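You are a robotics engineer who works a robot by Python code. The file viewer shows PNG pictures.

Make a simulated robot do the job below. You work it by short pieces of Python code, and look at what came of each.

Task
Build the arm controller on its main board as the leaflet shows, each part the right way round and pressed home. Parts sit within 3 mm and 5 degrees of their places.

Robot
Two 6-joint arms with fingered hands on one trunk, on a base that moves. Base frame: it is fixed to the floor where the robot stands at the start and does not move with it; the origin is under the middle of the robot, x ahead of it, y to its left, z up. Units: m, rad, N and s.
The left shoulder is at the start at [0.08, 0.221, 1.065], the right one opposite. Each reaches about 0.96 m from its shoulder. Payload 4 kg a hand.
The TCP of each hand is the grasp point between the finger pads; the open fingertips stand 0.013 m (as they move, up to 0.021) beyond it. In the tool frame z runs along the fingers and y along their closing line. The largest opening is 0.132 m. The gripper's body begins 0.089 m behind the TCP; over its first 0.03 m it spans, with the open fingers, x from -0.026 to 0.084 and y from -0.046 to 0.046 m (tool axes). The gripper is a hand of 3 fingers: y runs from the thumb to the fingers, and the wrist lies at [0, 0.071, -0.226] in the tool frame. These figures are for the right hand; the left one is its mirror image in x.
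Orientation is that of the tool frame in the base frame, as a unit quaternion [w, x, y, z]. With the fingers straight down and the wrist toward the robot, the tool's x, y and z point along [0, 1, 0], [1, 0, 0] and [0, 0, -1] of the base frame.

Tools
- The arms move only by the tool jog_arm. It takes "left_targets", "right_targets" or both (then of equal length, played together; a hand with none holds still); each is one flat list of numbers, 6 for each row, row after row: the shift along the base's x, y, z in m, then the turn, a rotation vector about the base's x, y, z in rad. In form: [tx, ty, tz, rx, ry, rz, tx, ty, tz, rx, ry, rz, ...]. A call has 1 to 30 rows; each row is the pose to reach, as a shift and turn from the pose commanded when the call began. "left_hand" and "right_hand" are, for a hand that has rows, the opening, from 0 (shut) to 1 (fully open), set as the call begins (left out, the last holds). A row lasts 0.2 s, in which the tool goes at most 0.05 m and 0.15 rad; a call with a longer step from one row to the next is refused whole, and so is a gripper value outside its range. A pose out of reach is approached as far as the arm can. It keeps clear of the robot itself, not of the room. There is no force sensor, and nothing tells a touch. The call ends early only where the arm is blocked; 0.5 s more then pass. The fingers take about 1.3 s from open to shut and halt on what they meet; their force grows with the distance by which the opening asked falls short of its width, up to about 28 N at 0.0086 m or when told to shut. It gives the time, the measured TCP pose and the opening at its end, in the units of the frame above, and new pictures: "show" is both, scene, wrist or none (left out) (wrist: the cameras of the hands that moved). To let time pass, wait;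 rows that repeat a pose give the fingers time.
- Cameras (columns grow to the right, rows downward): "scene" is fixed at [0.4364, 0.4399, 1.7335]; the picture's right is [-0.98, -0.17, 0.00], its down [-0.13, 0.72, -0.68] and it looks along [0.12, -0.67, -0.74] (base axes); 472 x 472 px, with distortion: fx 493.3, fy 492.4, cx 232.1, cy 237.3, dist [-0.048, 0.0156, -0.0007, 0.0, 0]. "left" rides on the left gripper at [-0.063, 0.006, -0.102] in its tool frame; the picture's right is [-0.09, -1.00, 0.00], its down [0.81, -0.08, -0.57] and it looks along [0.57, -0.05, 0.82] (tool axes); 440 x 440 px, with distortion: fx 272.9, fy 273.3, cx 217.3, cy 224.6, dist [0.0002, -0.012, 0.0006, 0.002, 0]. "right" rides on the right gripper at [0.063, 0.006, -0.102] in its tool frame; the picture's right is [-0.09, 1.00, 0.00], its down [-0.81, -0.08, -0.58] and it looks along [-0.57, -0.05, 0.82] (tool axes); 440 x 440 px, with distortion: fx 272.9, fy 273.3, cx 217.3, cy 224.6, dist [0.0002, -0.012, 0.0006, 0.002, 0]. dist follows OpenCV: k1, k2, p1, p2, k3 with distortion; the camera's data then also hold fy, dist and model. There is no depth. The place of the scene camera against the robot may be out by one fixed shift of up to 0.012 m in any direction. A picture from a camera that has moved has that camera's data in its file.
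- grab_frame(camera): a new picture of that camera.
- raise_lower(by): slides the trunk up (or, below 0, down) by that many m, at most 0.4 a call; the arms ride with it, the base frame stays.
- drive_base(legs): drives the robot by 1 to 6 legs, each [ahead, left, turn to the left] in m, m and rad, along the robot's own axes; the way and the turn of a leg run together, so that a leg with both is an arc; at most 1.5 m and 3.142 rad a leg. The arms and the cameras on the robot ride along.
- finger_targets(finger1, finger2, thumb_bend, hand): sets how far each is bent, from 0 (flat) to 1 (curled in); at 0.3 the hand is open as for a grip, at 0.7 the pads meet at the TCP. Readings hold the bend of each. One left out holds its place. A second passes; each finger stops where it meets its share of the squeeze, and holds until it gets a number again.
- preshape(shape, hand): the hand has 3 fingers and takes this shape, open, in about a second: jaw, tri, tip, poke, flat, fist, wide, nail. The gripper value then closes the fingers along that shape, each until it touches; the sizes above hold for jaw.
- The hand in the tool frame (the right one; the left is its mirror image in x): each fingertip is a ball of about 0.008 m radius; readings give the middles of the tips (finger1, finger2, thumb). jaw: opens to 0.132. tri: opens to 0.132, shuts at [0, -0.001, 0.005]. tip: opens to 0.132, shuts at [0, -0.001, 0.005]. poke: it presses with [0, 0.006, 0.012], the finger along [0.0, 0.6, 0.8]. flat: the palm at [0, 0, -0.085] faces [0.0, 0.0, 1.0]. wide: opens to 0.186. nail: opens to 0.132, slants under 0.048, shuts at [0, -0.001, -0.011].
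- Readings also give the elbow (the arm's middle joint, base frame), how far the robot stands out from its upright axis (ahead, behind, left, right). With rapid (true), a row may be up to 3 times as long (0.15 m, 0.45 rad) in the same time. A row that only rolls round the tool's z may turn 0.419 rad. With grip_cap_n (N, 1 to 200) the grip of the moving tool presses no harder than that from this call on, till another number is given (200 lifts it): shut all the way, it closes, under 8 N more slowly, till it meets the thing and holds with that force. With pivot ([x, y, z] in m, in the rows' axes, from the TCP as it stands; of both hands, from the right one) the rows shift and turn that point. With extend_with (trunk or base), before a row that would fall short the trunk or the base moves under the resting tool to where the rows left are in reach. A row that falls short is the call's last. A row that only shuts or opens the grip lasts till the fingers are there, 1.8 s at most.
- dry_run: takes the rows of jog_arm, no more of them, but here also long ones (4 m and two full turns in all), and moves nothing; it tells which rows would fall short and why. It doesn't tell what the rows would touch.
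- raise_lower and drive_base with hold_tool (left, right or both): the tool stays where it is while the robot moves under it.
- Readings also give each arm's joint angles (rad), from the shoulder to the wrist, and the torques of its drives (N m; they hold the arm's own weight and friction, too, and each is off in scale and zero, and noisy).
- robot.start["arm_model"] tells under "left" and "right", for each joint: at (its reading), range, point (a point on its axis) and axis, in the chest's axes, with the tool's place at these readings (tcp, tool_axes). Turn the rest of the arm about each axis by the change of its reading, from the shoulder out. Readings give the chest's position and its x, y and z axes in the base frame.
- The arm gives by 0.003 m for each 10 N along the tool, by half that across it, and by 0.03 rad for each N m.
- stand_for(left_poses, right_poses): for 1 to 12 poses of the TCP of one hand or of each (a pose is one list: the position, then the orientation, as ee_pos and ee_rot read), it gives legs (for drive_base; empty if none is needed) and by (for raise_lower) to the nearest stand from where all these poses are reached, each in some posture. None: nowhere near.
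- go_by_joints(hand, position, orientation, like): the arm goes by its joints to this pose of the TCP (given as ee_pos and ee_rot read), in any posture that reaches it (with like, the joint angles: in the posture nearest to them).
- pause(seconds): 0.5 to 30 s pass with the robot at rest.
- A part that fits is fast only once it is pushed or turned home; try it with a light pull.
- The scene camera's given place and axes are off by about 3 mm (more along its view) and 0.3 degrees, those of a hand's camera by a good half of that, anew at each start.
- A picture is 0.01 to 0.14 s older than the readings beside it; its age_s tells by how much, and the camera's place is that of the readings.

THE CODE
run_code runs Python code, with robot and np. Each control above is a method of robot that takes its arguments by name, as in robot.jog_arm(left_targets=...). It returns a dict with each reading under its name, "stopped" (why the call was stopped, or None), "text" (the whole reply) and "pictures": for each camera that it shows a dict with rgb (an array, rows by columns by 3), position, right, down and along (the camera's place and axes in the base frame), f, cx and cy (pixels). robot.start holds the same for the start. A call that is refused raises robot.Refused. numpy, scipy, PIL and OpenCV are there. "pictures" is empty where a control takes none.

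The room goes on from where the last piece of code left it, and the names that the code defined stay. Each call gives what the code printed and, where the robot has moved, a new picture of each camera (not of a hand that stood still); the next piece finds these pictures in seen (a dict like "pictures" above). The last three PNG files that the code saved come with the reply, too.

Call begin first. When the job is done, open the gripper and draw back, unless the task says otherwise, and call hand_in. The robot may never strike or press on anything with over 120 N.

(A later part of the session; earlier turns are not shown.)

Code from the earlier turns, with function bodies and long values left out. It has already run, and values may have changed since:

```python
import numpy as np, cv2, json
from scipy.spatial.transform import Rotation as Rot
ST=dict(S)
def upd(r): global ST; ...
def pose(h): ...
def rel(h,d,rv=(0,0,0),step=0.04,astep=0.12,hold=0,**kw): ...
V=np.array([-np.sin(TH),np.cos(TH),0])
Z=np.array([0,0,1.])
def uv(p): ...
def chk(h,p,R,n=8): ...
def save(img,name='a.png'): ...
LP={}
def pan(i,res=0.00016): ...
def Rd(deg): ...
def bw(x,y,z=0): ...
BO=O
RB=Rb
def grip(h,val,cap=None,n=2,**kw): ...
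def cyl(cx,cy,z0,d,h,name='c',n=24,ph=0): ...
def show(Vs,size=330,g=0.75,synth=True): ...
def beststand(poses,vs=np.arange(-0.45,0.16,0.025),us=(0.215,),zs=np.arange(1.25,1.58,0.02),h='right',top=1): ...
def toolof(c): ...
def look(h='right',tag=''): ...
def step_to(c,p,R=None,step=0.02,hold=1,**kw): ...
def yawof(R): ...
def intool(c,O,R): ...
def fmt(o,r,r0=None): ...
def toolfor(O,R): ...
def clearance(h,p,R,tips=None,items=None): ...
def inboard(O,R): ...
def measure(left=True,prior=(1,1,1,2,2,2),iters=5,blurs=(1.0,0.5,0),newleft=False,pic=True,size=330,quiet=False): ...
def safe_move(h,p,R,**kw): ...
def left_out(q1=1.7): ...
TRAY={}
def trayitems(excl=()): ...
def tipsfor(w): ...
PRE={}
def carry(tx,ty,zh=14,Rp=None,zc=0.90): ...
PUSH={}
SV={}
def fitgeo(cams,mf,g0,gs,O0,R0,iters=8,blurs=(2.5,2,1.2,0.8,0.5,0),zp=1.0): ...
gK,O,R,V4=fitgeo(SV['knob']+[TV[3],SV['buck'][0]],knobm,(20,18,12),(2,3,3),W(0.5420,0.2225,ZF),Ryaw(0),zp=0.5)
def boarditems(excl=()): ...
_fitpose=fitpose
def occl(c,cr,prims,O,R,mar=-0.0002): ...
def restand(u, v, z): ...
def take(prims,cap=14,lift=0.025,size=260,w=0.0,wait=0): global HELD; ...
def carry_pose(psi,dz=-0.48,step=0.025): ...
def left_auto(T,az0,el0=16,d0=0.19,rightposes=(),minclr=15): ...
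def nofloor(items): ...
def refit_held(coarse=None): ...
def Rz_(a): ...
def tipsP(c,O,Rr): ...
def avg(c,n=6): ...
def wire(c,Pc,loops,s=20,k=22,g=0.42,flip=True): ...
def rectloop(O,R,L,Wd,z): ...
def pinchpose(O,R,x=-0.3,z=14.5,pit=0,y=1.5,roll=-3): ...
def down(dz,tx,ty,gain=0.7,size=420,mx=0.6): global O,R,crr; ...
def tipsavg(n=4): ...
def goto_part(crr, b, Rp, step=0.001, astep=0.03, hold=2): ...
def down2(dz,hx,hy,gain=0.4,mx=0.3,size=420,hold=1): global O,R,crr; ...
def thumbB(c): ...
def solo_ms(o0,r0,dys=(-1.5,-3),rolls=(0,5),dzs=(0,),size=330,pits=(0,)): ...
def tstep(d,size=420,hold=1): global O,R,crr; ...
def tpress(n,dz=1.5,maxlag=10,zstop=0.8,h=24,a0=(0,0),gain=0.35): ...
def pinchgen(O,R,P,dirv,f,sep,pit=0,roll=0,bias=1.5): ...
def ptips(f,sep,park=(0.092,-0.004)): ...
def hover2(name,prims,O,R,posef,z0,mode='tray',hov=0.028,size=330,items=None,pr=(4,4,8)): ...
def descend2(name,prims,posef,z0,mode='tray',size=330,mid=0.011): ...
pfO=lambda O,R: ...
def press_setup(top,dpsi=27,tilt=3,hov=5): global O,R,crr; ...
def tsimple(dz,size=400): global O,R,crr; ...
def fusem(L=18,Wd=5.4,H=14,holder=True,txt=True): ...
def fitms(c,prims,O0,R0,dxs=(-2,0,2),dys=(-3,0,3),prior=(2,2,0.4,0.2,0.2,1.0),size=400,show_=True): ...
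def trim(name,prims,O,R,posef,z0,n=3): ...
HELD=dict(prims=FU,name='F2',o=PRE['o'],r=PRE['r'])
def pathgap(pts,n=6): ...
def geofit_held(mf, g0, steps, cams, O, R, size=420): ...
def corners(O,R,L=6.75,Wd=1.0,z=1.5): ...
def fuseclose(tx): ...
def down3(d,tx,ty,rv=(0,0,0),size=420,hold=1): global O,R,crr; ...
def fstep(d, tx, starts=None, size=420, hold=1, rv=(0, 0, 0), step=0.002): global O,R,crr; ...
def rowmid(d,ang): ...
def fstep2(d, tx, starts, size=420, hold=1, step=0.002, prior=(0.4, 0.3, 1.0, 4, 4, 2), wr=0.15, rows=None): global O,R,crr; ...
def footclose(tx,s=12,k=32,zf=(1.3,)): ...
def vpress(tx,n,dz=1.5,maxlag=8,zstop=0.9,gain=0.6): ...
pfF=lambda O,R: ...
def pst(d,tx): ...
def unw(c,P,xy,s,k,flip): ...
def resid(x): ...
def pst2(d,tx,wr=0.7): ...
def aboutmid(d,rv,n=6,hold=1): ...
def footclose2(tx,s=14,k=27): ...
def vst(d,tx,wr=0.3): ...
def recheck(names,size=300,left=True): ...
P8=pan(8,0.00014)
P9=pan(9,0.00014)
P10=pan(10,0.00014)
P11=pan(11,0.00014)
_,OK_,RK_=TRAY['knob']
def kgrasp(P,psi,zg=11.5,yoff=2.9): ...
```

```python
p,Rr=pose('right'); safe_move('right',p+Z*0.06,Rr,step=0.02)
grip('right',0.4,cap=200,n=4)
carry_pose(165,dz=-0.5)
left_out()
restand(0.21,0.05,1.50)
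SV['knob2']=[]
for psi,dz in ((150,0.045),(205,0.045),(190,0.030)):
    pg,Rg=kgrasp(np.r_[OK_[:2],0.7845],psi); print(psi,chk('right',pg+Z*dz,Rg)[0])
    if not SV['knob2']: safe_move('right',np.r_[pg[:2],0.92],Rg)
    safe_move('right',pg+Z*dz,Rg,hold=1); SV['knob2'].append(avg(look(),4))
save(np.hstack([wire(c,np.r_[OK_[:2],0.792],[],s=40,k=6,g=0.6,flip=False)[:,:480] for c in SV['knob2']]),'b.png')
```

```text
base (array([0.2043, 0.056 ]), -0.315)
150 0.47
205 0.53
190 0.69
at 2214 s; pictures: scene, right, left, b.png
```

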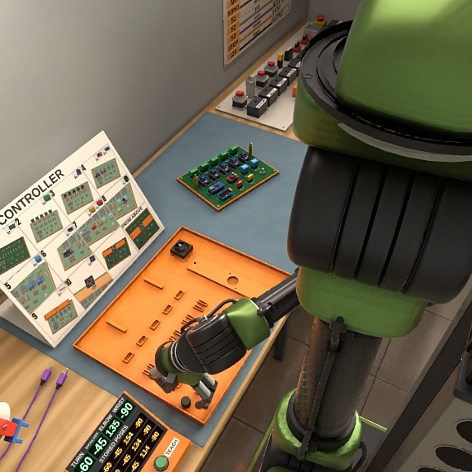

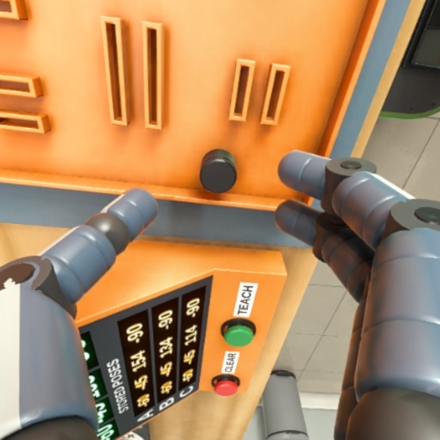

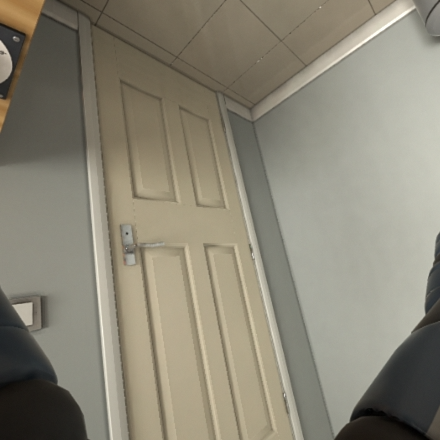

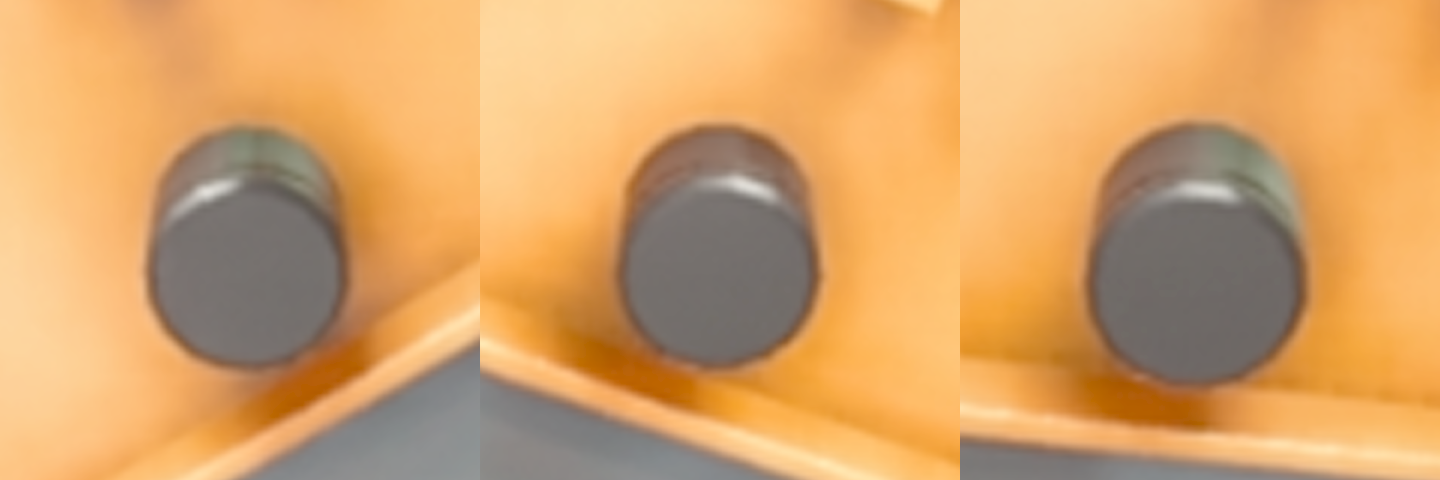

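```python
cams=SV['knob2']
def knobm2(d=19.5,h=16,dt=17.5): return [cyl(0,0,0,d,h-0.8,'k1',40),cyl(0,0,h-0.8,dt,0.8,'k2',40)]
g,OK_,RK_,Vs=fitgeo(cams,knobm2,(19.5,16,18.5),(1,3,1),np.r_[OK_[:2],0.7845],RK_,zp=0.7); save(show(Vs,400))
gK2=g
# wall
tp,tO,tR=TRAY['tray']
for p_ in tp[:4]: print({k:(np.round(v,1).tolist() if not isinstance(v,str) else v) for k,v in p_.items() if k!='pts'})
print('knob in tray',np.round(tR.T@(OK_-tO)*1000,1))
```

```text
[0.5408 0.2252 0.7851] -0.8 [19.72 15.05 18.28] shifts 0.6
{'poly': [[-0.2, 0.2], [0.2, 0.2], [0.2, 0.2], [-0.2, 0.2]], 'z0': 0.0, 'z1': 0.0, 'name': 'wall', 'g': 1}
{'poly': [[-0.2, -0.2], [0.2, -0.2], [0.2, -0.2], [-0.2, -0.2]], 'z0': 0.0, 'z1': 0.0, 'name': 'wall', 'g': 1}
{'poly': [[0.2, -0.2], [0.2, -0.2], [0.2, 0.2], [0.2, 0.2]], 'z0': 0.0, 'z1': 0.0, 'name': 'wall', 'g': 1}
{'poly': [[-0.2, -0.2], [-0.2, -0.2], [-0.2, 0.2], [-0.2, 0.2]], 'z0': 0.0, 'z1': 0.0, 'name': 'wall', 'g': 1}
knob in tray [-188.8 -113.3    0.6]
at 2214 s; pictures: a.png
```

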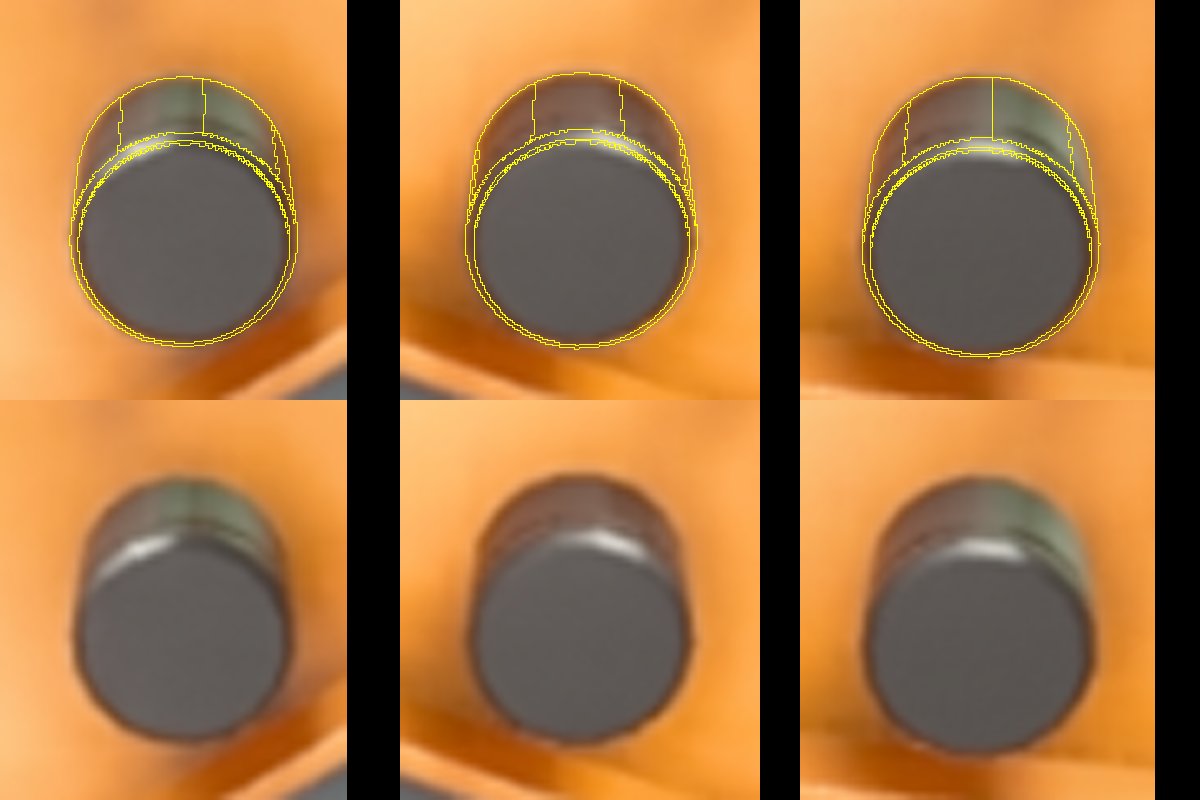

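```python
for p_ in tp[:4]: print(np.round(np.array(p_['poly'])*1000,1).tolist(),p_['z0'],p_['z1'])
w=tp[3]; P=np.array(w['poly']); x_in=P[:,0].max(); x_out=P[:,0].min(); ky=(tR.T@(OK_-tO))[1]
def seg(x,z): return [tO+tR@np.array([x,ky+d,z]) for d in (-0.03,0.03)]
loops=[(seg(x_in,w['z1']),(255,255,0)),(seg(x_out,w['z1']),(0,255,255)),(seg(x_in,0),(255,0,0))]
save(np.hstack([wire(c,np.r_[OK_[:2],0.792]+V*0.012,loops,s=42,k=6,g=0.9,flip=False)[:,504:] for c in SV['knob2']]),'b.png')
KN=knobm2(*gK2); TRAY['knob']=(KN,OK_,RK_)
for zg in (11.5,12.5):
  for psi in (185,190,195,200,205):
    pg,Rg=kgrasp(np.r_[OK_[:2],0.7845],psi,zg)
    print(zg,psi,[clearance('right',pg,Rg,tips=tipsfor(w_),items=nofloor(trayitems(['knob'])))[::2] for w_ in (0.015,0.022,0.028)])
```

```text
[[-209.0, 166.5], [209.0, 166.5], [209.0, 169.5], [-209.0, 169.5]] 0.0 0.0135
[[-209.0, -169.5], [209.0, -169.5], [209.0, -166.5], [-209.0, -166.5]] 0.0 0.0135
[[206.0, -166.5], [209.0, -166.5], [209.0, 166.5], [206.0, 166.5]] 0.0 0.0135
[[-209.0, -166.5], [-206.0, -166.5], [-206.0, 166.5], [-209.0, 166.5]] 0.0 0.0135
11.5 185 [(-1.1, 5), (-0.6, 5), (-0.3, 5)]
11.5 190 [(0.2, 5), (0.9, 5), (1.6, 5)]
11.5 195 [(1.6, 5), (1.5, 10), (0.7, 10)]
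11.5 200 [(0.7, 10), (-0.5, 10), (-1.5, 10)]
11.5 205 [(-0.9, 10), (-2.4, 10), (-3.6, 10)]
12.5 185 [(-1.1, 5), (-0.6, 5), (-0.3, 5)]
12.5 190 [(0.2, 5), (0.9, 5), (1.6, 5)]
12.5 195 [(1.6, 5), (1.8, 10), (1.0, 10)]
12.5 200 [(1.0, 10), (-0.2, 10), (-1.2, 10)]
12.5 205 [(-0.6, 10), (-2.0, 10), (-3.1, 10)]
at 2214 s; pictures: b.png
```

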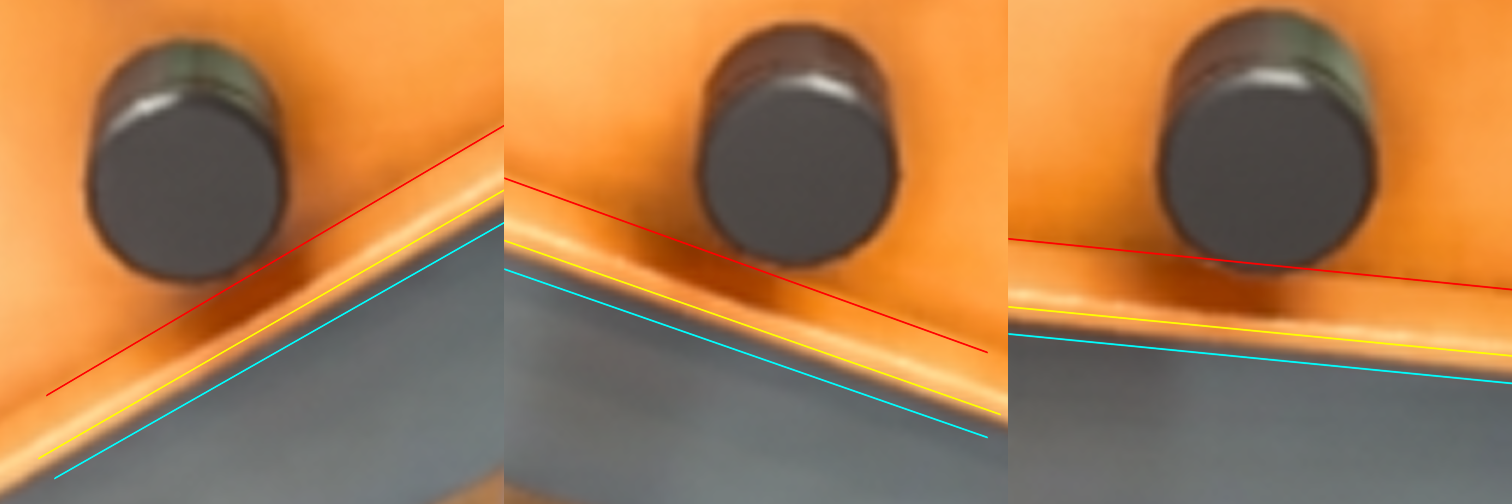

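```python
def kpose(O,psi=192,xo=-2.5,yo=1.0,zg=12.0):
    Rg=Rd(psi); return np.r_[O[:2],0.7850]+Z*zg*1e-3-Rg@np.array([xo*1e-3,yo*1e-3,0.0045]),Rg
def kfit(c,O):
    O1,R1,x,sd,Vs=_fitpose([c],KN,np.r_[O[:2],0.7851],RK_,(2,2,0.3,0.1,0.1,0.1),[occl(c,c,KN,O,RK_)],8,(2,1.5,1,0.6,0),4); return O1,Vs
grip('right',0.026/0.132,n=5)
O=OK_.copy(); allV=[]
for dz in (0.022,0.010,0.003):
    c=look(); O,Vs=kfit(c,O); pg,Rg=kpose(O); step_to(c,pg+Z*dz,Rg,step=0.005); allV+=Vs
print(clearance('right',pg,Rg,tips=tipsfor(0.026),items=nofloor(trayitems(['knob']))))
c=look(); O,Vs=kfit(c,O); pg,Rg=kpose(O); pt,Rt=toolof(c); print(uv(O),np.round(Rt.T@(pg-pt)*1000,1),tipsP(c,O,RK_).tolist(),ST['right_joint torques'][1:4:2]); save(show(allV+Vs,300))
```

```text
(2.3, 'tray:hO', 0)
[0.5402 0.2257 0.7851] [-0.2 -0.2  3.1] [[18.49, -16.75, 13.78], [-4.68, -21.28, 14.44], [-2.75, 22.79, 15.47]] [8.94, 5.25]
at 2219 s; pictures: scene, right, a.png
```

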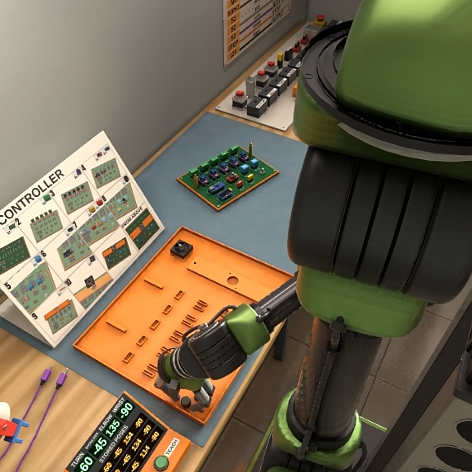

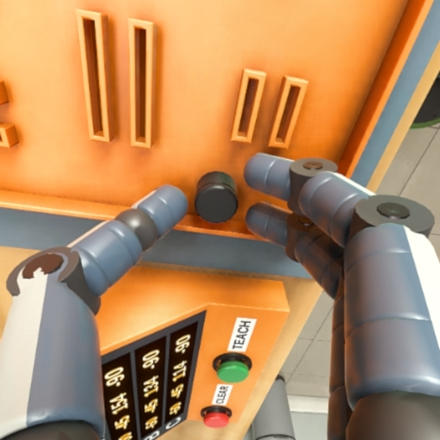

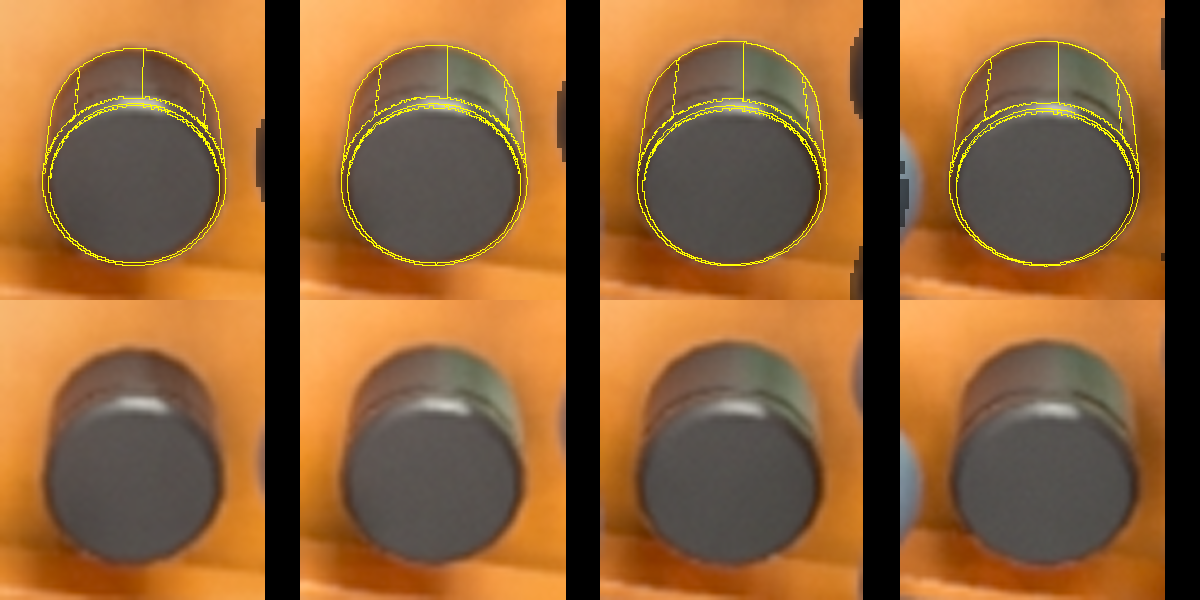

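```python
rel('right',[0,0,-0.0029],step=0.002,hold=1)
c=look(); O,Vs=kfit(c,O); print(tipsP(c,O,RK_).tolist(),ST['right_joint torques'][1:4:2])
PRE.update(name='knob',c=c,Vs=Vs); PRE['o'],PRE['r']=intool(c,O,RK_)
take(KN,cap=12,lift=0.006,size=380,wait=1.5)
```

```text
[[17.66, -16.76, 9.43], [-5.51, -21.3, 10.07], [-3.6, 22.76, 11.11]] [9.37, 5.34]
w 0.0114 0.0102 tips [[0.0113, 0.0102, 0.0056], [-0.0123, 0.0148, 0.0053], [0.0001, -0.0125, 0.0044]] before o [-1.76  0.99 15.21] after o [-3.13  3.69 15.42] rot [ -2.3   -2.21 -14.  ]
after wait [ 0.  -0.   0.4 -0.4 -2.7  3.5] 0.0108 [[0.0113, 0.0102, 0.0056], [-0.0121, 0.0133, 0.0049], [-0.0003, -0.012, 0.0027]]
at 2224 s; pictures: scene, right, a.png
```

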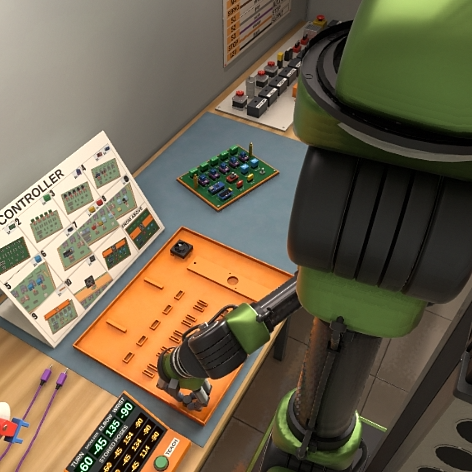

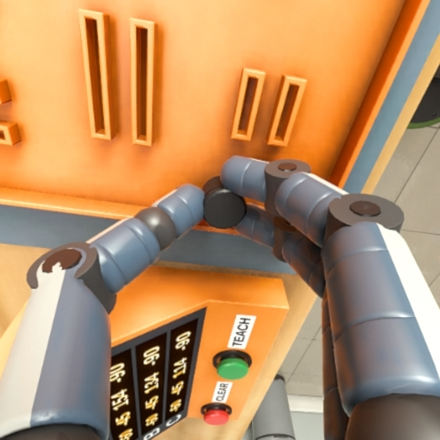

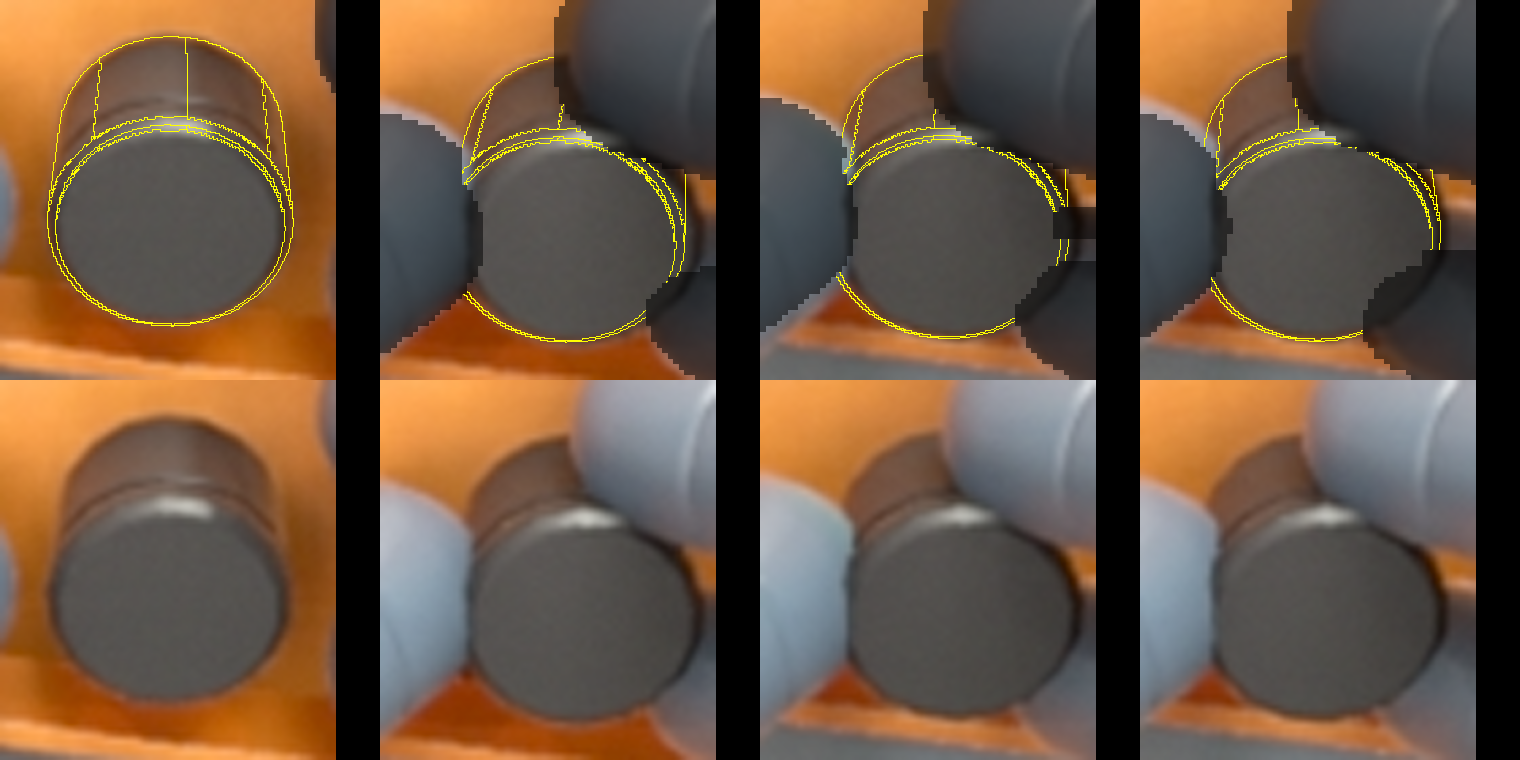

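```python
r=rel('right',Z*0.018-V*0.004,step=0.005,hold=1); x,V1=refit_held(); print(np.round(x,1),r['right_fingertips'],fmt(HELD['o'],HELD['r'],PRE['r']))
r=upd(robot.pause(seconds=3)); x,V2=refit_held(); print(np.round(x,1),r['right_fingertips'],fmt(HELD['o'],HELD['r'],PRE['r']))
save(show(V1+V2,400))
```

```text
[ 0.  -0.2  0.1 -0.9 -2.5  3.5] [[0.0113, 0.0102, 0.0056], [-0.0121, 0.0133, 0.0049], [-0.0003, -0.012, 0.0027]] o [-2.88  3.61 14.85] rot [  2.78  -0.68 -21.05]
[ 0.2 -0.1 -0.2 -2.2  0.6  1.5] [[0.0118, 0.0099, 0.0035], [-0.0121, 0.0133, 0.0049], [-0.0002, -0.0129, 0.0027]] o [-2.76  3.39 15.04] rot [  1.99   1.48 -22.59]
at 2228 s; pictures: scene, right, a.png
```

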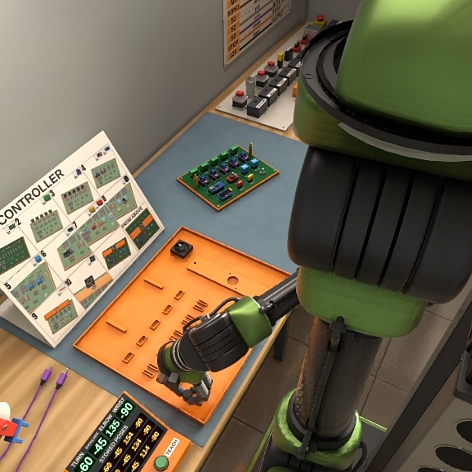

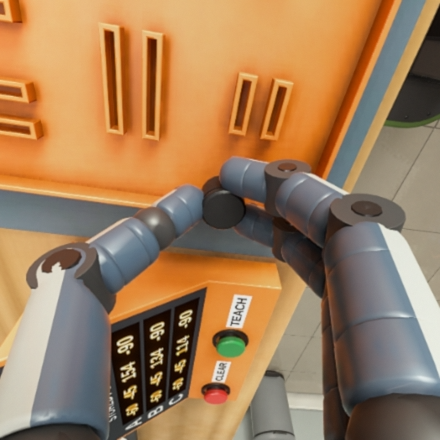

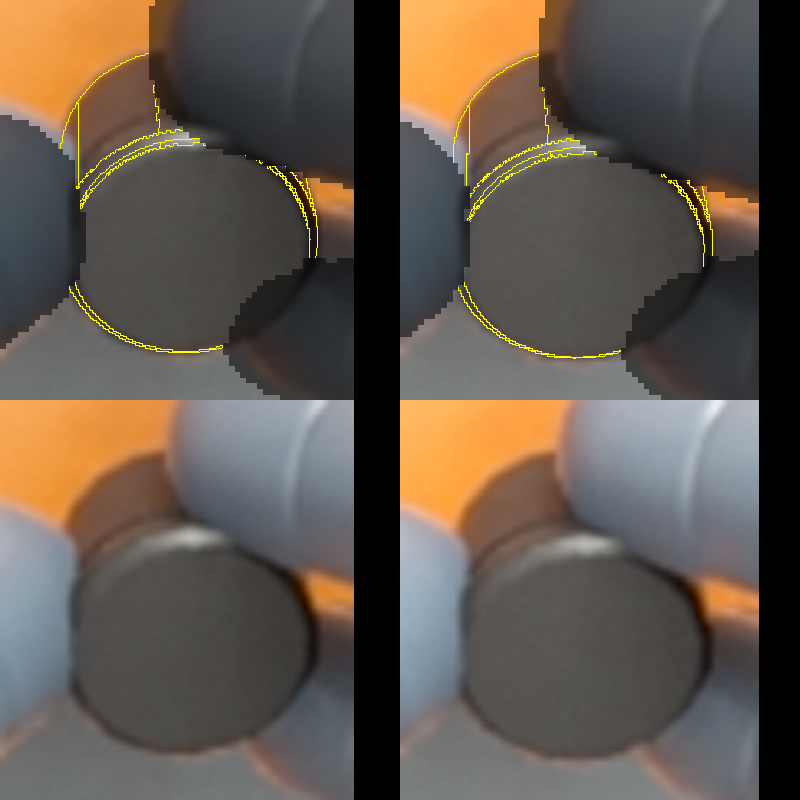

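```python
p,Rr=pose('right'); safe_move('right',np.r_[p[:2],0.90]-V*0.02,Rr,step=0.015)
carry_pose(165,dz=-0.5)
restand(0.212,-0.55,1.46)
x,V1=refit_held(); print(np.round(x,1),fmt(HELD['o'],HELD['r'],PRE['r']),ST['right_fingertips'])
def kfix():
    # the knob is round: drop its spin from the in-hand pose
    z=HELD['r'][:,2]; Rref=Rd(198).T@RB; x=Rref[:,0]-z*(z@Rref[:,0]); x/=np.linalg.norm(x); HELD['r']=np.c_[x,np.cross(z,x),z]
kfix()
ph,Rh=toolfor(bw(0.076,-0.066,0.007),RB); print(yawof(Rh)%360,np.round(RB.T@Rh,2),chk('right',ph,Rh)[0],clearance('right',ph,Rh,tips=np.array(ST['right_fingertips'])))
left_auto(bw(0.076,-0.066,0.020),48,16,0.19,rightposes=[(ph,Rh),(ph+Z*0.05,Rh)])
save(show(V1,400))
```

```text
base (array([ 0.2017, -0.5446]), -0.33)
[ 0.7 -0.2 -0.1 -0.1  0.  -1.5] o [-2.98  2.73 15.08] rot [  2.01   1.43 -21.11] [[0.0127, 0.0098, 0.0057], [-0.0119, 0.0126, 0.0046], [0.0001, -0.0129, 0.0043]]
198.03306492155215 [[ 0.8   0.6   0.01]
 [ 0.6  -0.8  -0.05]
 [-0.02  0.04 -1.  ]] 0.23 (1.7, 'fix:sh', 5)
left view 48 16 0.19
left clr (24.2, 'oled:yel', 10) [np.float64(68.1), np.float64(79.0), np.float64(231.0)]
at 2246 s; pictures: scene, right, left, a.png
```

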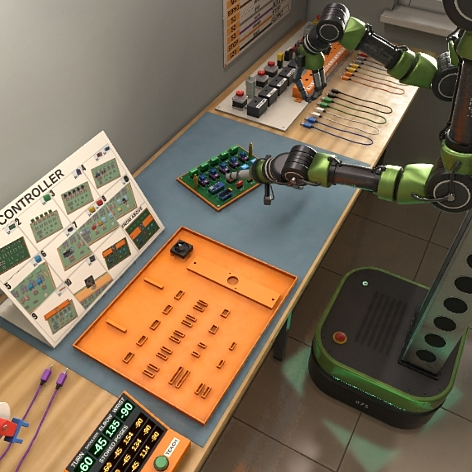

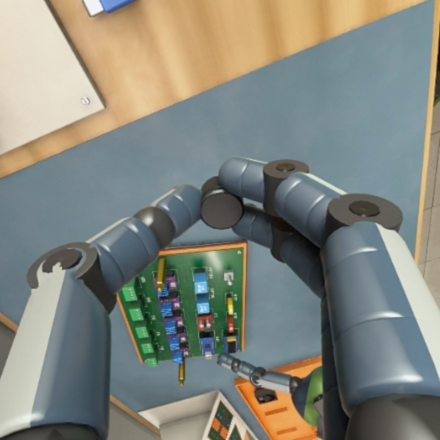

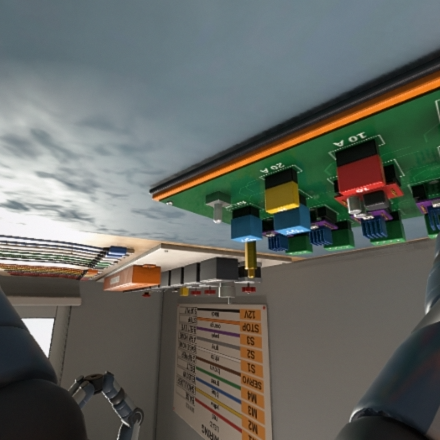

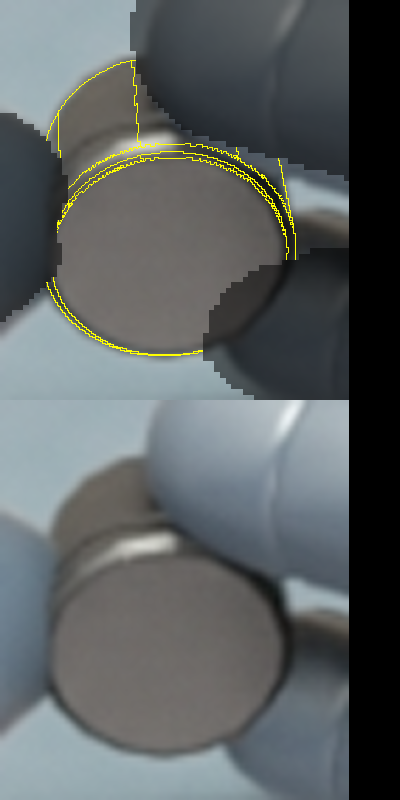

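```python
carry(76,-66,zh=31)
crr,O,R=measure(True,prior=(1.5,1.5,1.5,5,5,0.1),iters=10,blurs=(2,1.5,1,0.5,0),size=420,newleft=True)
def circ(O,R,d,z,n=36): return [O+R@np.array([d/2*np.cos(t),d/2*np.sin(t),z])*1e-3 for t in np.linspace(0,2*np.pi,n,endpoint=False)]
def knobclose(s=30,k=12,zc=0.024,g=0.5):
    Sf=bw(0.076,-0.066,0); cl=avg(HELD['cams'][1],8); cr=avg(HELD['cams'][0],4)
    loops=[(circ(Sf,RB,6,19.5),(255,255,0)),(circ(Sf,RB,6,6.5),(255,255,0)),(rectloop(Sf,RB,13,13,6.5),(255,255,0)),(circ(O,R,gK2[0],0),(255,0,255)),(circ(O,R,gK2[0],gK2[1]-0.8),(255,0,255)),(circ(O,R,6,0),(255,0,0))]
    s2=int(s*1.6); k2=s*k/s2
    a_=wire(cl,Sf+Z*zc,loops,s=s,k=k,g=g); b_=wire(cr,Sf+Z*zc,loops,s=s2,k=int(round(k2)),g=g,flip=False); b_=cv2.resize(b_,(a_.shape[1],a_.shape[0]))
    save(np.vstack([a_,b_]),'b.png')
knobclose()
```

```text
right clr at home (-0.6, 'fix:pcb', 4) margin 0.24
part [ 75.4  -65.54  32.43] [-2.59  1.06  0.02] tcp [ 75.22 -61.08  45.67] slip [-0.4 -0.9  1.6  2.2  1.5 -0. ] ncc [0.87 0.77] w 0.0099
at 2249 s; pictures: scene, right, a.png, b.png
```

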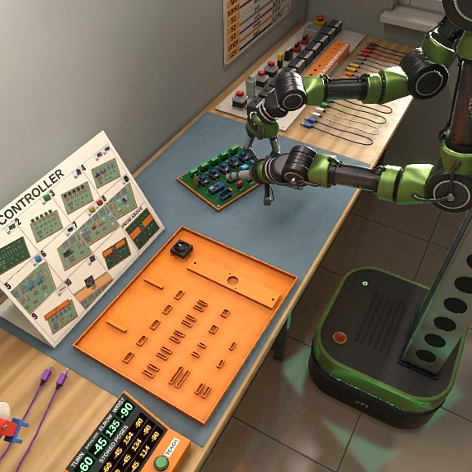

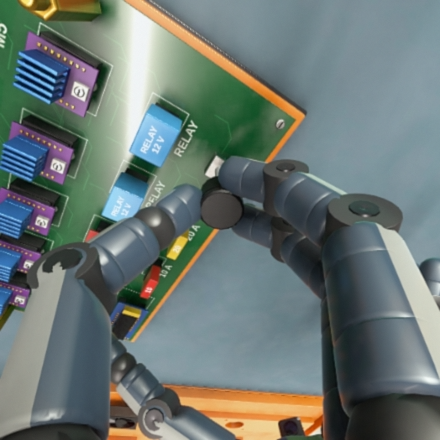

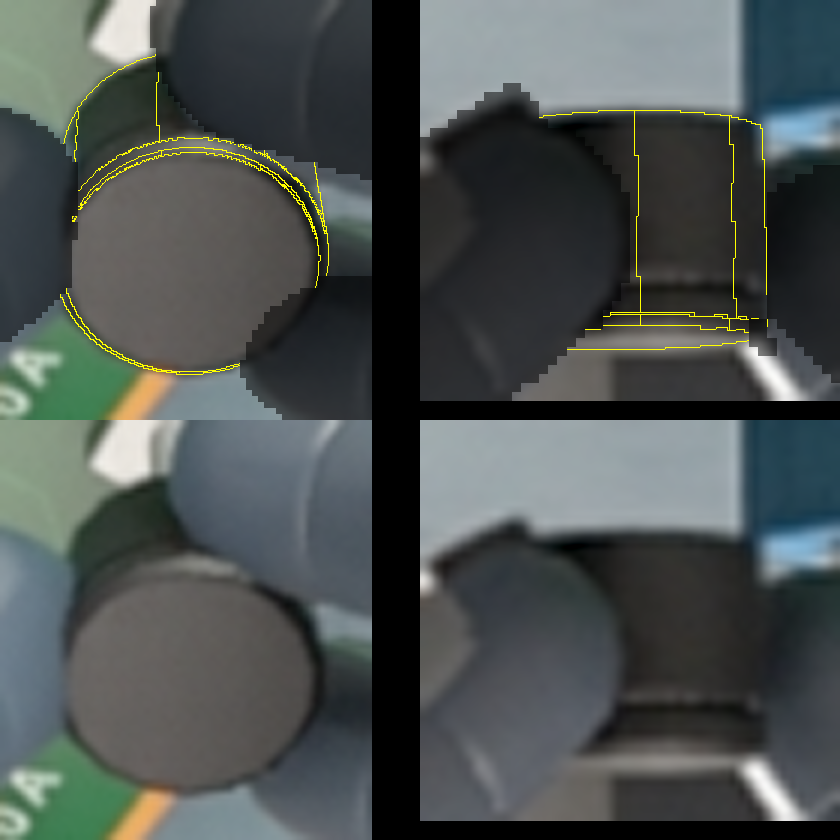

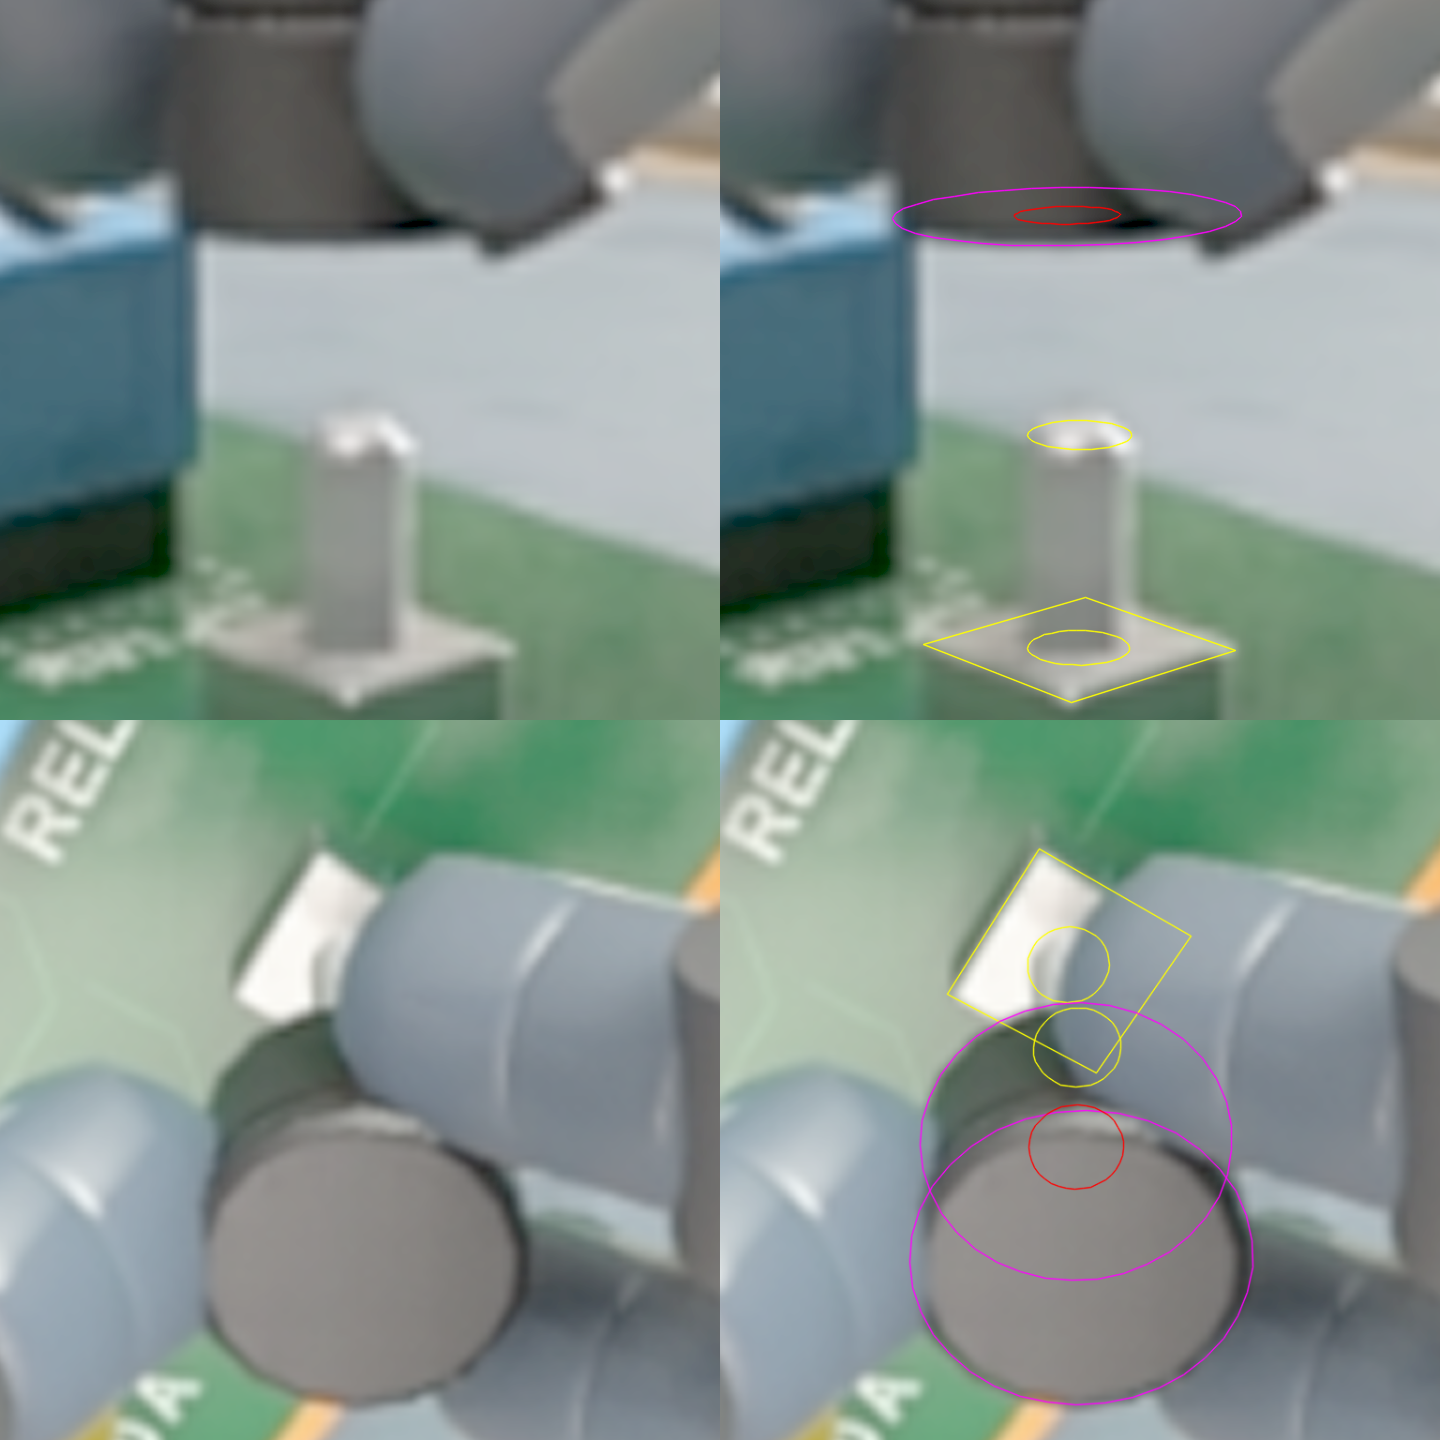

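```python
def kmeas(pr=1,size=420,quiet=False):
    global crr,O,R
    crr,O,R=measure(True,prior=(pr,pr,pr,2.5*pr,2.5*pr,0.1),iters=8,blurs=(1.5,1,0.5,0),size=size,quiet=quiet); return inboard(O,R)
for k in range(6):
    b,a=inboard(O,R); e=np.array([76,-66,22.3])-b
    if k and np.abs(e[:2]).max()<0.25 and abs(e[2])<0.9 and np.abs(a[:2]).max()<1.2: break
    if np.abs(a[:2]).max()>1.0: goto_part(crr,(76,-66,22.3),Rot.from_rotvec([0,0,np.radians(a[2])]).as_matrix(),step=0.003,hold=3)
    else: rel('right',RB@e*1e-3*0.8,step=0.003,hold=3)
    kmeas()
knobclose(s=24,k=15,zc=0.022)
```

```text
part [ 75.74 -66.75  22.09] [-0.17  1.04  0.05] tcp [ 75.4  -62.77  35.44] slip [-0.   0.1  0.1  0.9 -0.6  0. ] ncc [0.88 0.77] w 0.0105
part [ 76.08 -65.14  22.18] [0.65 0.03 0.07] tcp [ 75.52 -61.28  35.62] slip [ 0.1 -0.  -0.1 -0.2 -0.4  0. ] ncc [0.86 0.78] w 0.0105
part [ 76.39 -66.67  22.89] [ 0.26 -0.31  0.06] tcp [ 75.63 -62.8   36.07] slip [-0.2 -0.2  0.3 -0.1  0.6 -0. ] ncc [0.86 0.78] w 0.0105
part [ 75.43 -65.88  21.72] [0.63 0.4  0.06] tcp [ 74.89 -62.05  35.08] slip [ 0.2  0.2 -0.2  0.3 -0.8 -0. ] ncc [0.88 0.79] w 0.0105
part [ 76.67 -65.76  22.29] [1.07 1.05 0.05] tcp [ 76.25 -62.04  35.62] slip [ 0.2  0.   0.   0.2 -0.7  0. ] ncc [0.89 0.79] w 0.0105
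part [ 76.15 -66.88  22.44] [ 0.12 -1.74  0.04] tcp [ 75.1  -62.71  35.74] slip [-0.4 -0.2 -0.1 -1.4  0.9 -0. ] ncc [0.88 0.79] w 0.01
at 2255 s; pictures: scene, right, a.png, b.png
```

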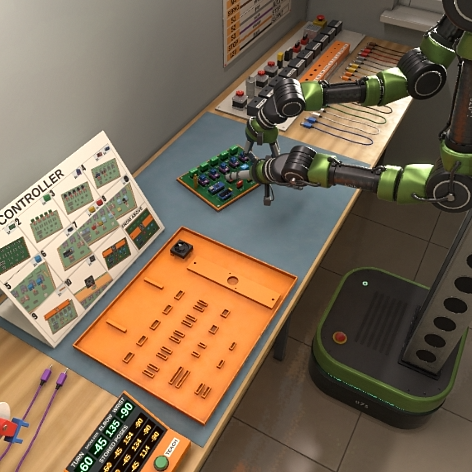

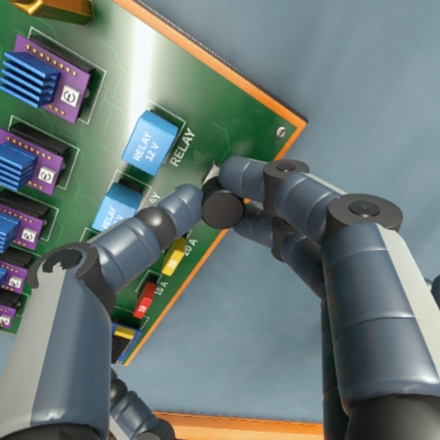

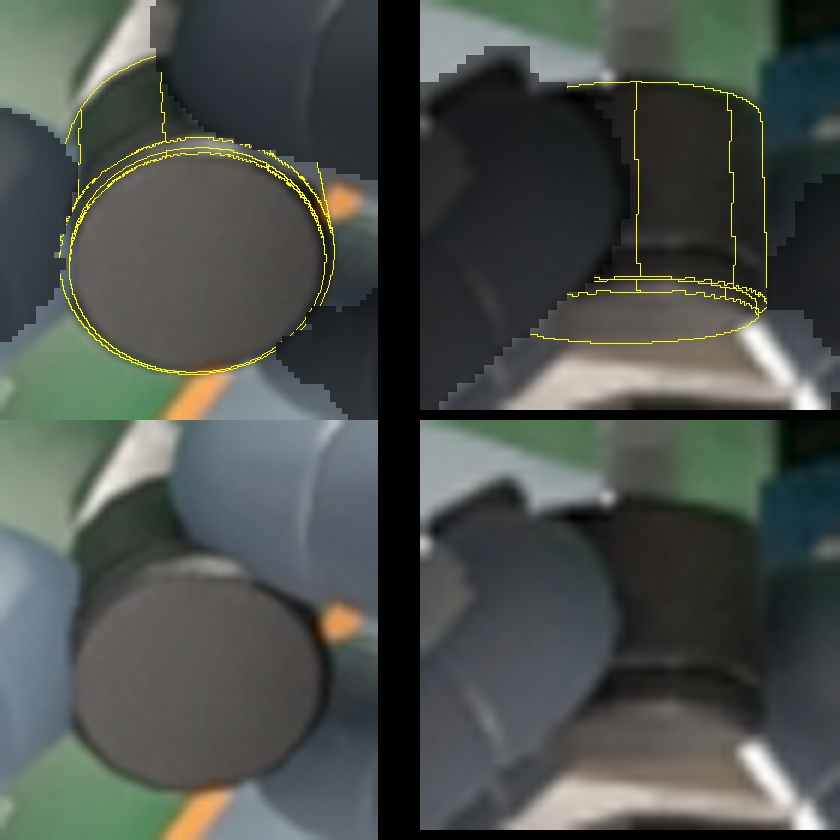

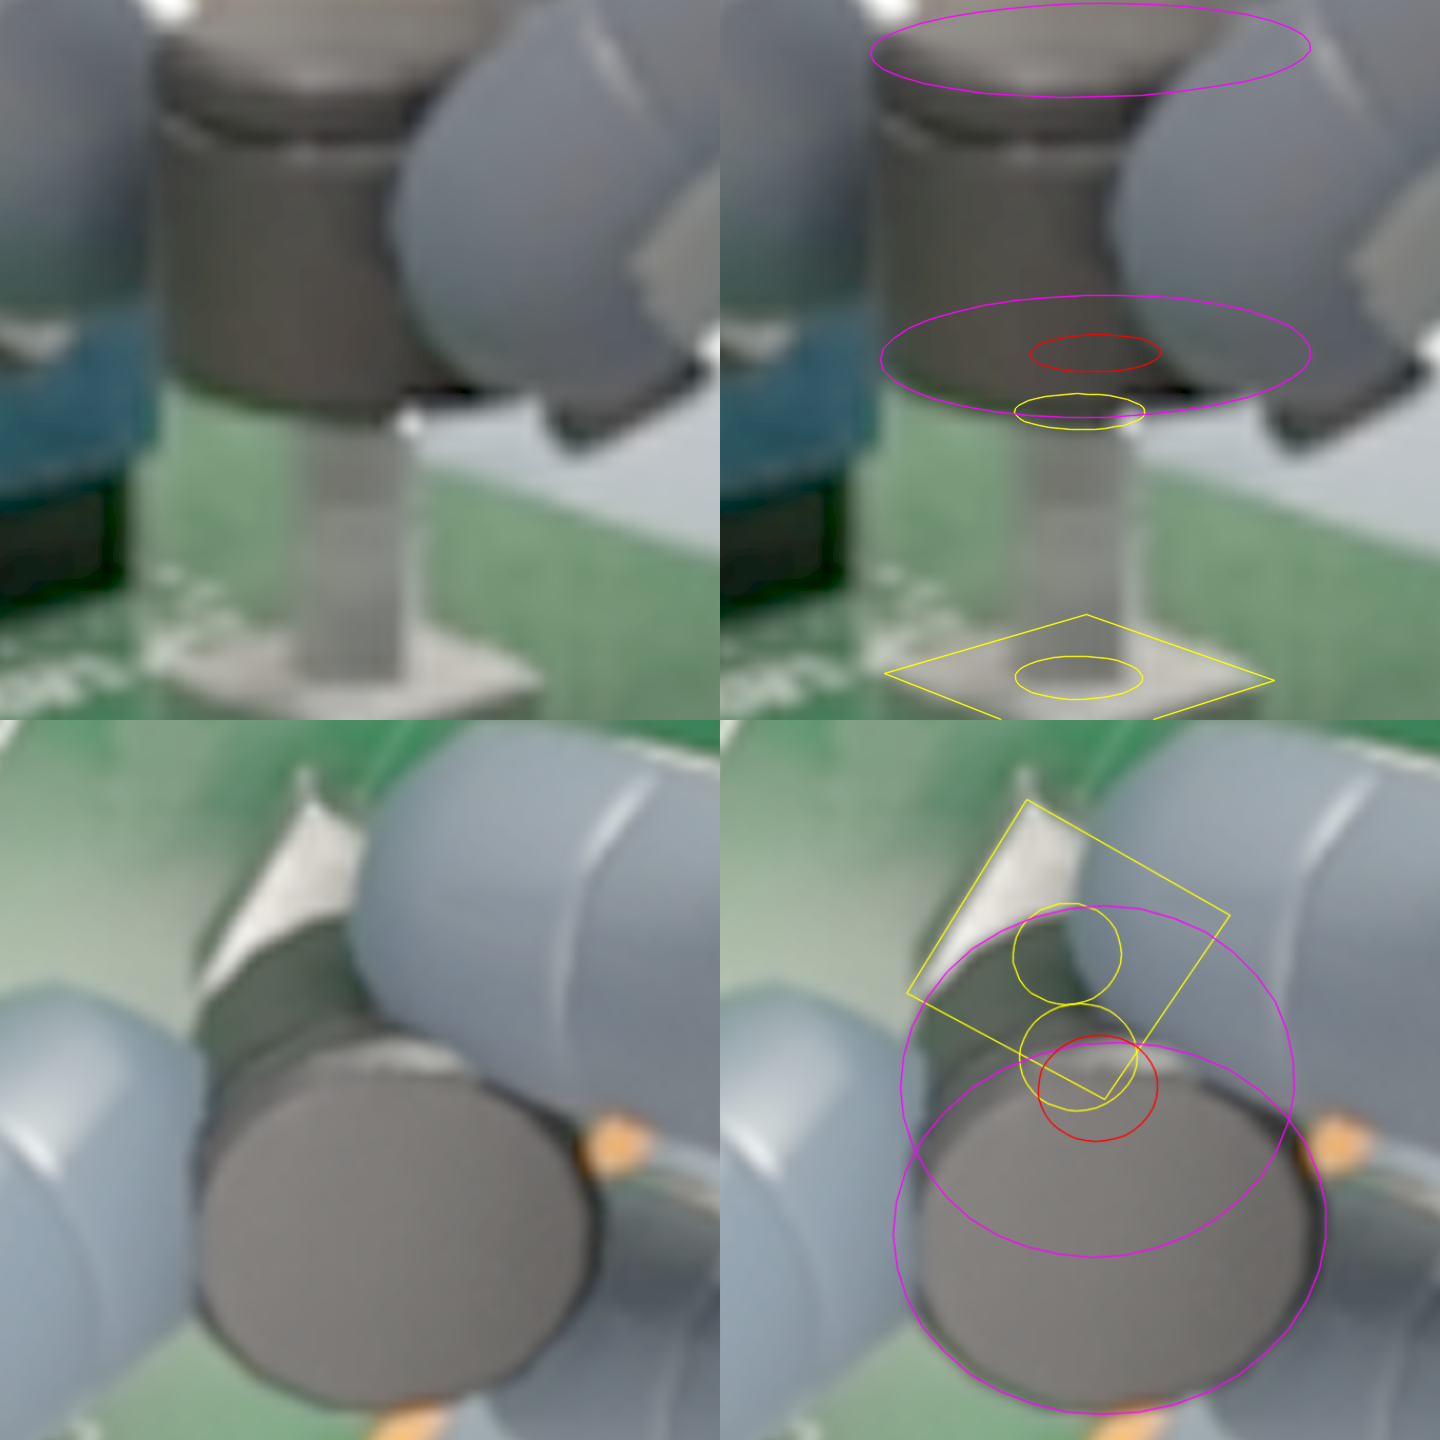

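```python
def kdown(dz,gain=0.5,mx=0.5,hold=2,size=420):
    b,a=inboard(O,R)
    r=rel('right',RB@np.array([np.clip((76-b[0])*gain,-mx,mx),np.clip((-66-b[1])*gain,-mx,mx),-dz])*1e-3,step=0.002,hold=hold); PUSH['cmd']-=dz
    b,a=kmeas(1.3,size,quiet=True); tc=RB.T@(toolof(crr)[0]-BO)*1000; PUSH['lag']=tc[2]-PUSH['cmd']
    print('part',np.round(b,2),np.round(a,1),'tcp',np.round(tc,1),'lag %.1f'%PUSH['lag'],'dz %.1f'%(tc[2]-b[2]),ST['right_grip_width'],ST['right_joint torques'][1:4:2],r['stopped'] or ''); return b,a
PUSH['cmd']=(RB.T@(toolof(crr)[0]-BO)*1000)[2]
for k in range(4):
    b,a=kdown(1.2)
    if PUSH['lag']>2 or np.abs(a[:2]).max()>4: break
```

```text
part [ 75.82 -65.3   20.66] [ 0.9 -0.6  0. ] tcp [ 75.  -61.2  34.1] lag -0.4 dz 13.5 0.01 [11.24, 6.24] 
part [ 75.66 -65.29  20.13] [ 1.2 -0.5  0. ] tcp [ 74.9 -61.2  33.6] lag 0.2 dz 13.5 0.01 [11.16, 5.73] 
part [ 76.06 -65.93  18.95] [ 1.6 -0.2  0. ] tcp [ 75.3 -62.   32.4] lag 0.2 dz 13.4 0.01 [10.14, 5.9] 
part [ 75.9  -65.88  17.08] [2.3 0.3 0. ] tcp [ 75.2 -62.   30.5] lag -0.4 dz 13.4 0.01 [10.86, 5.47]
at 2258 s; pictures: scene, right, a.png
```

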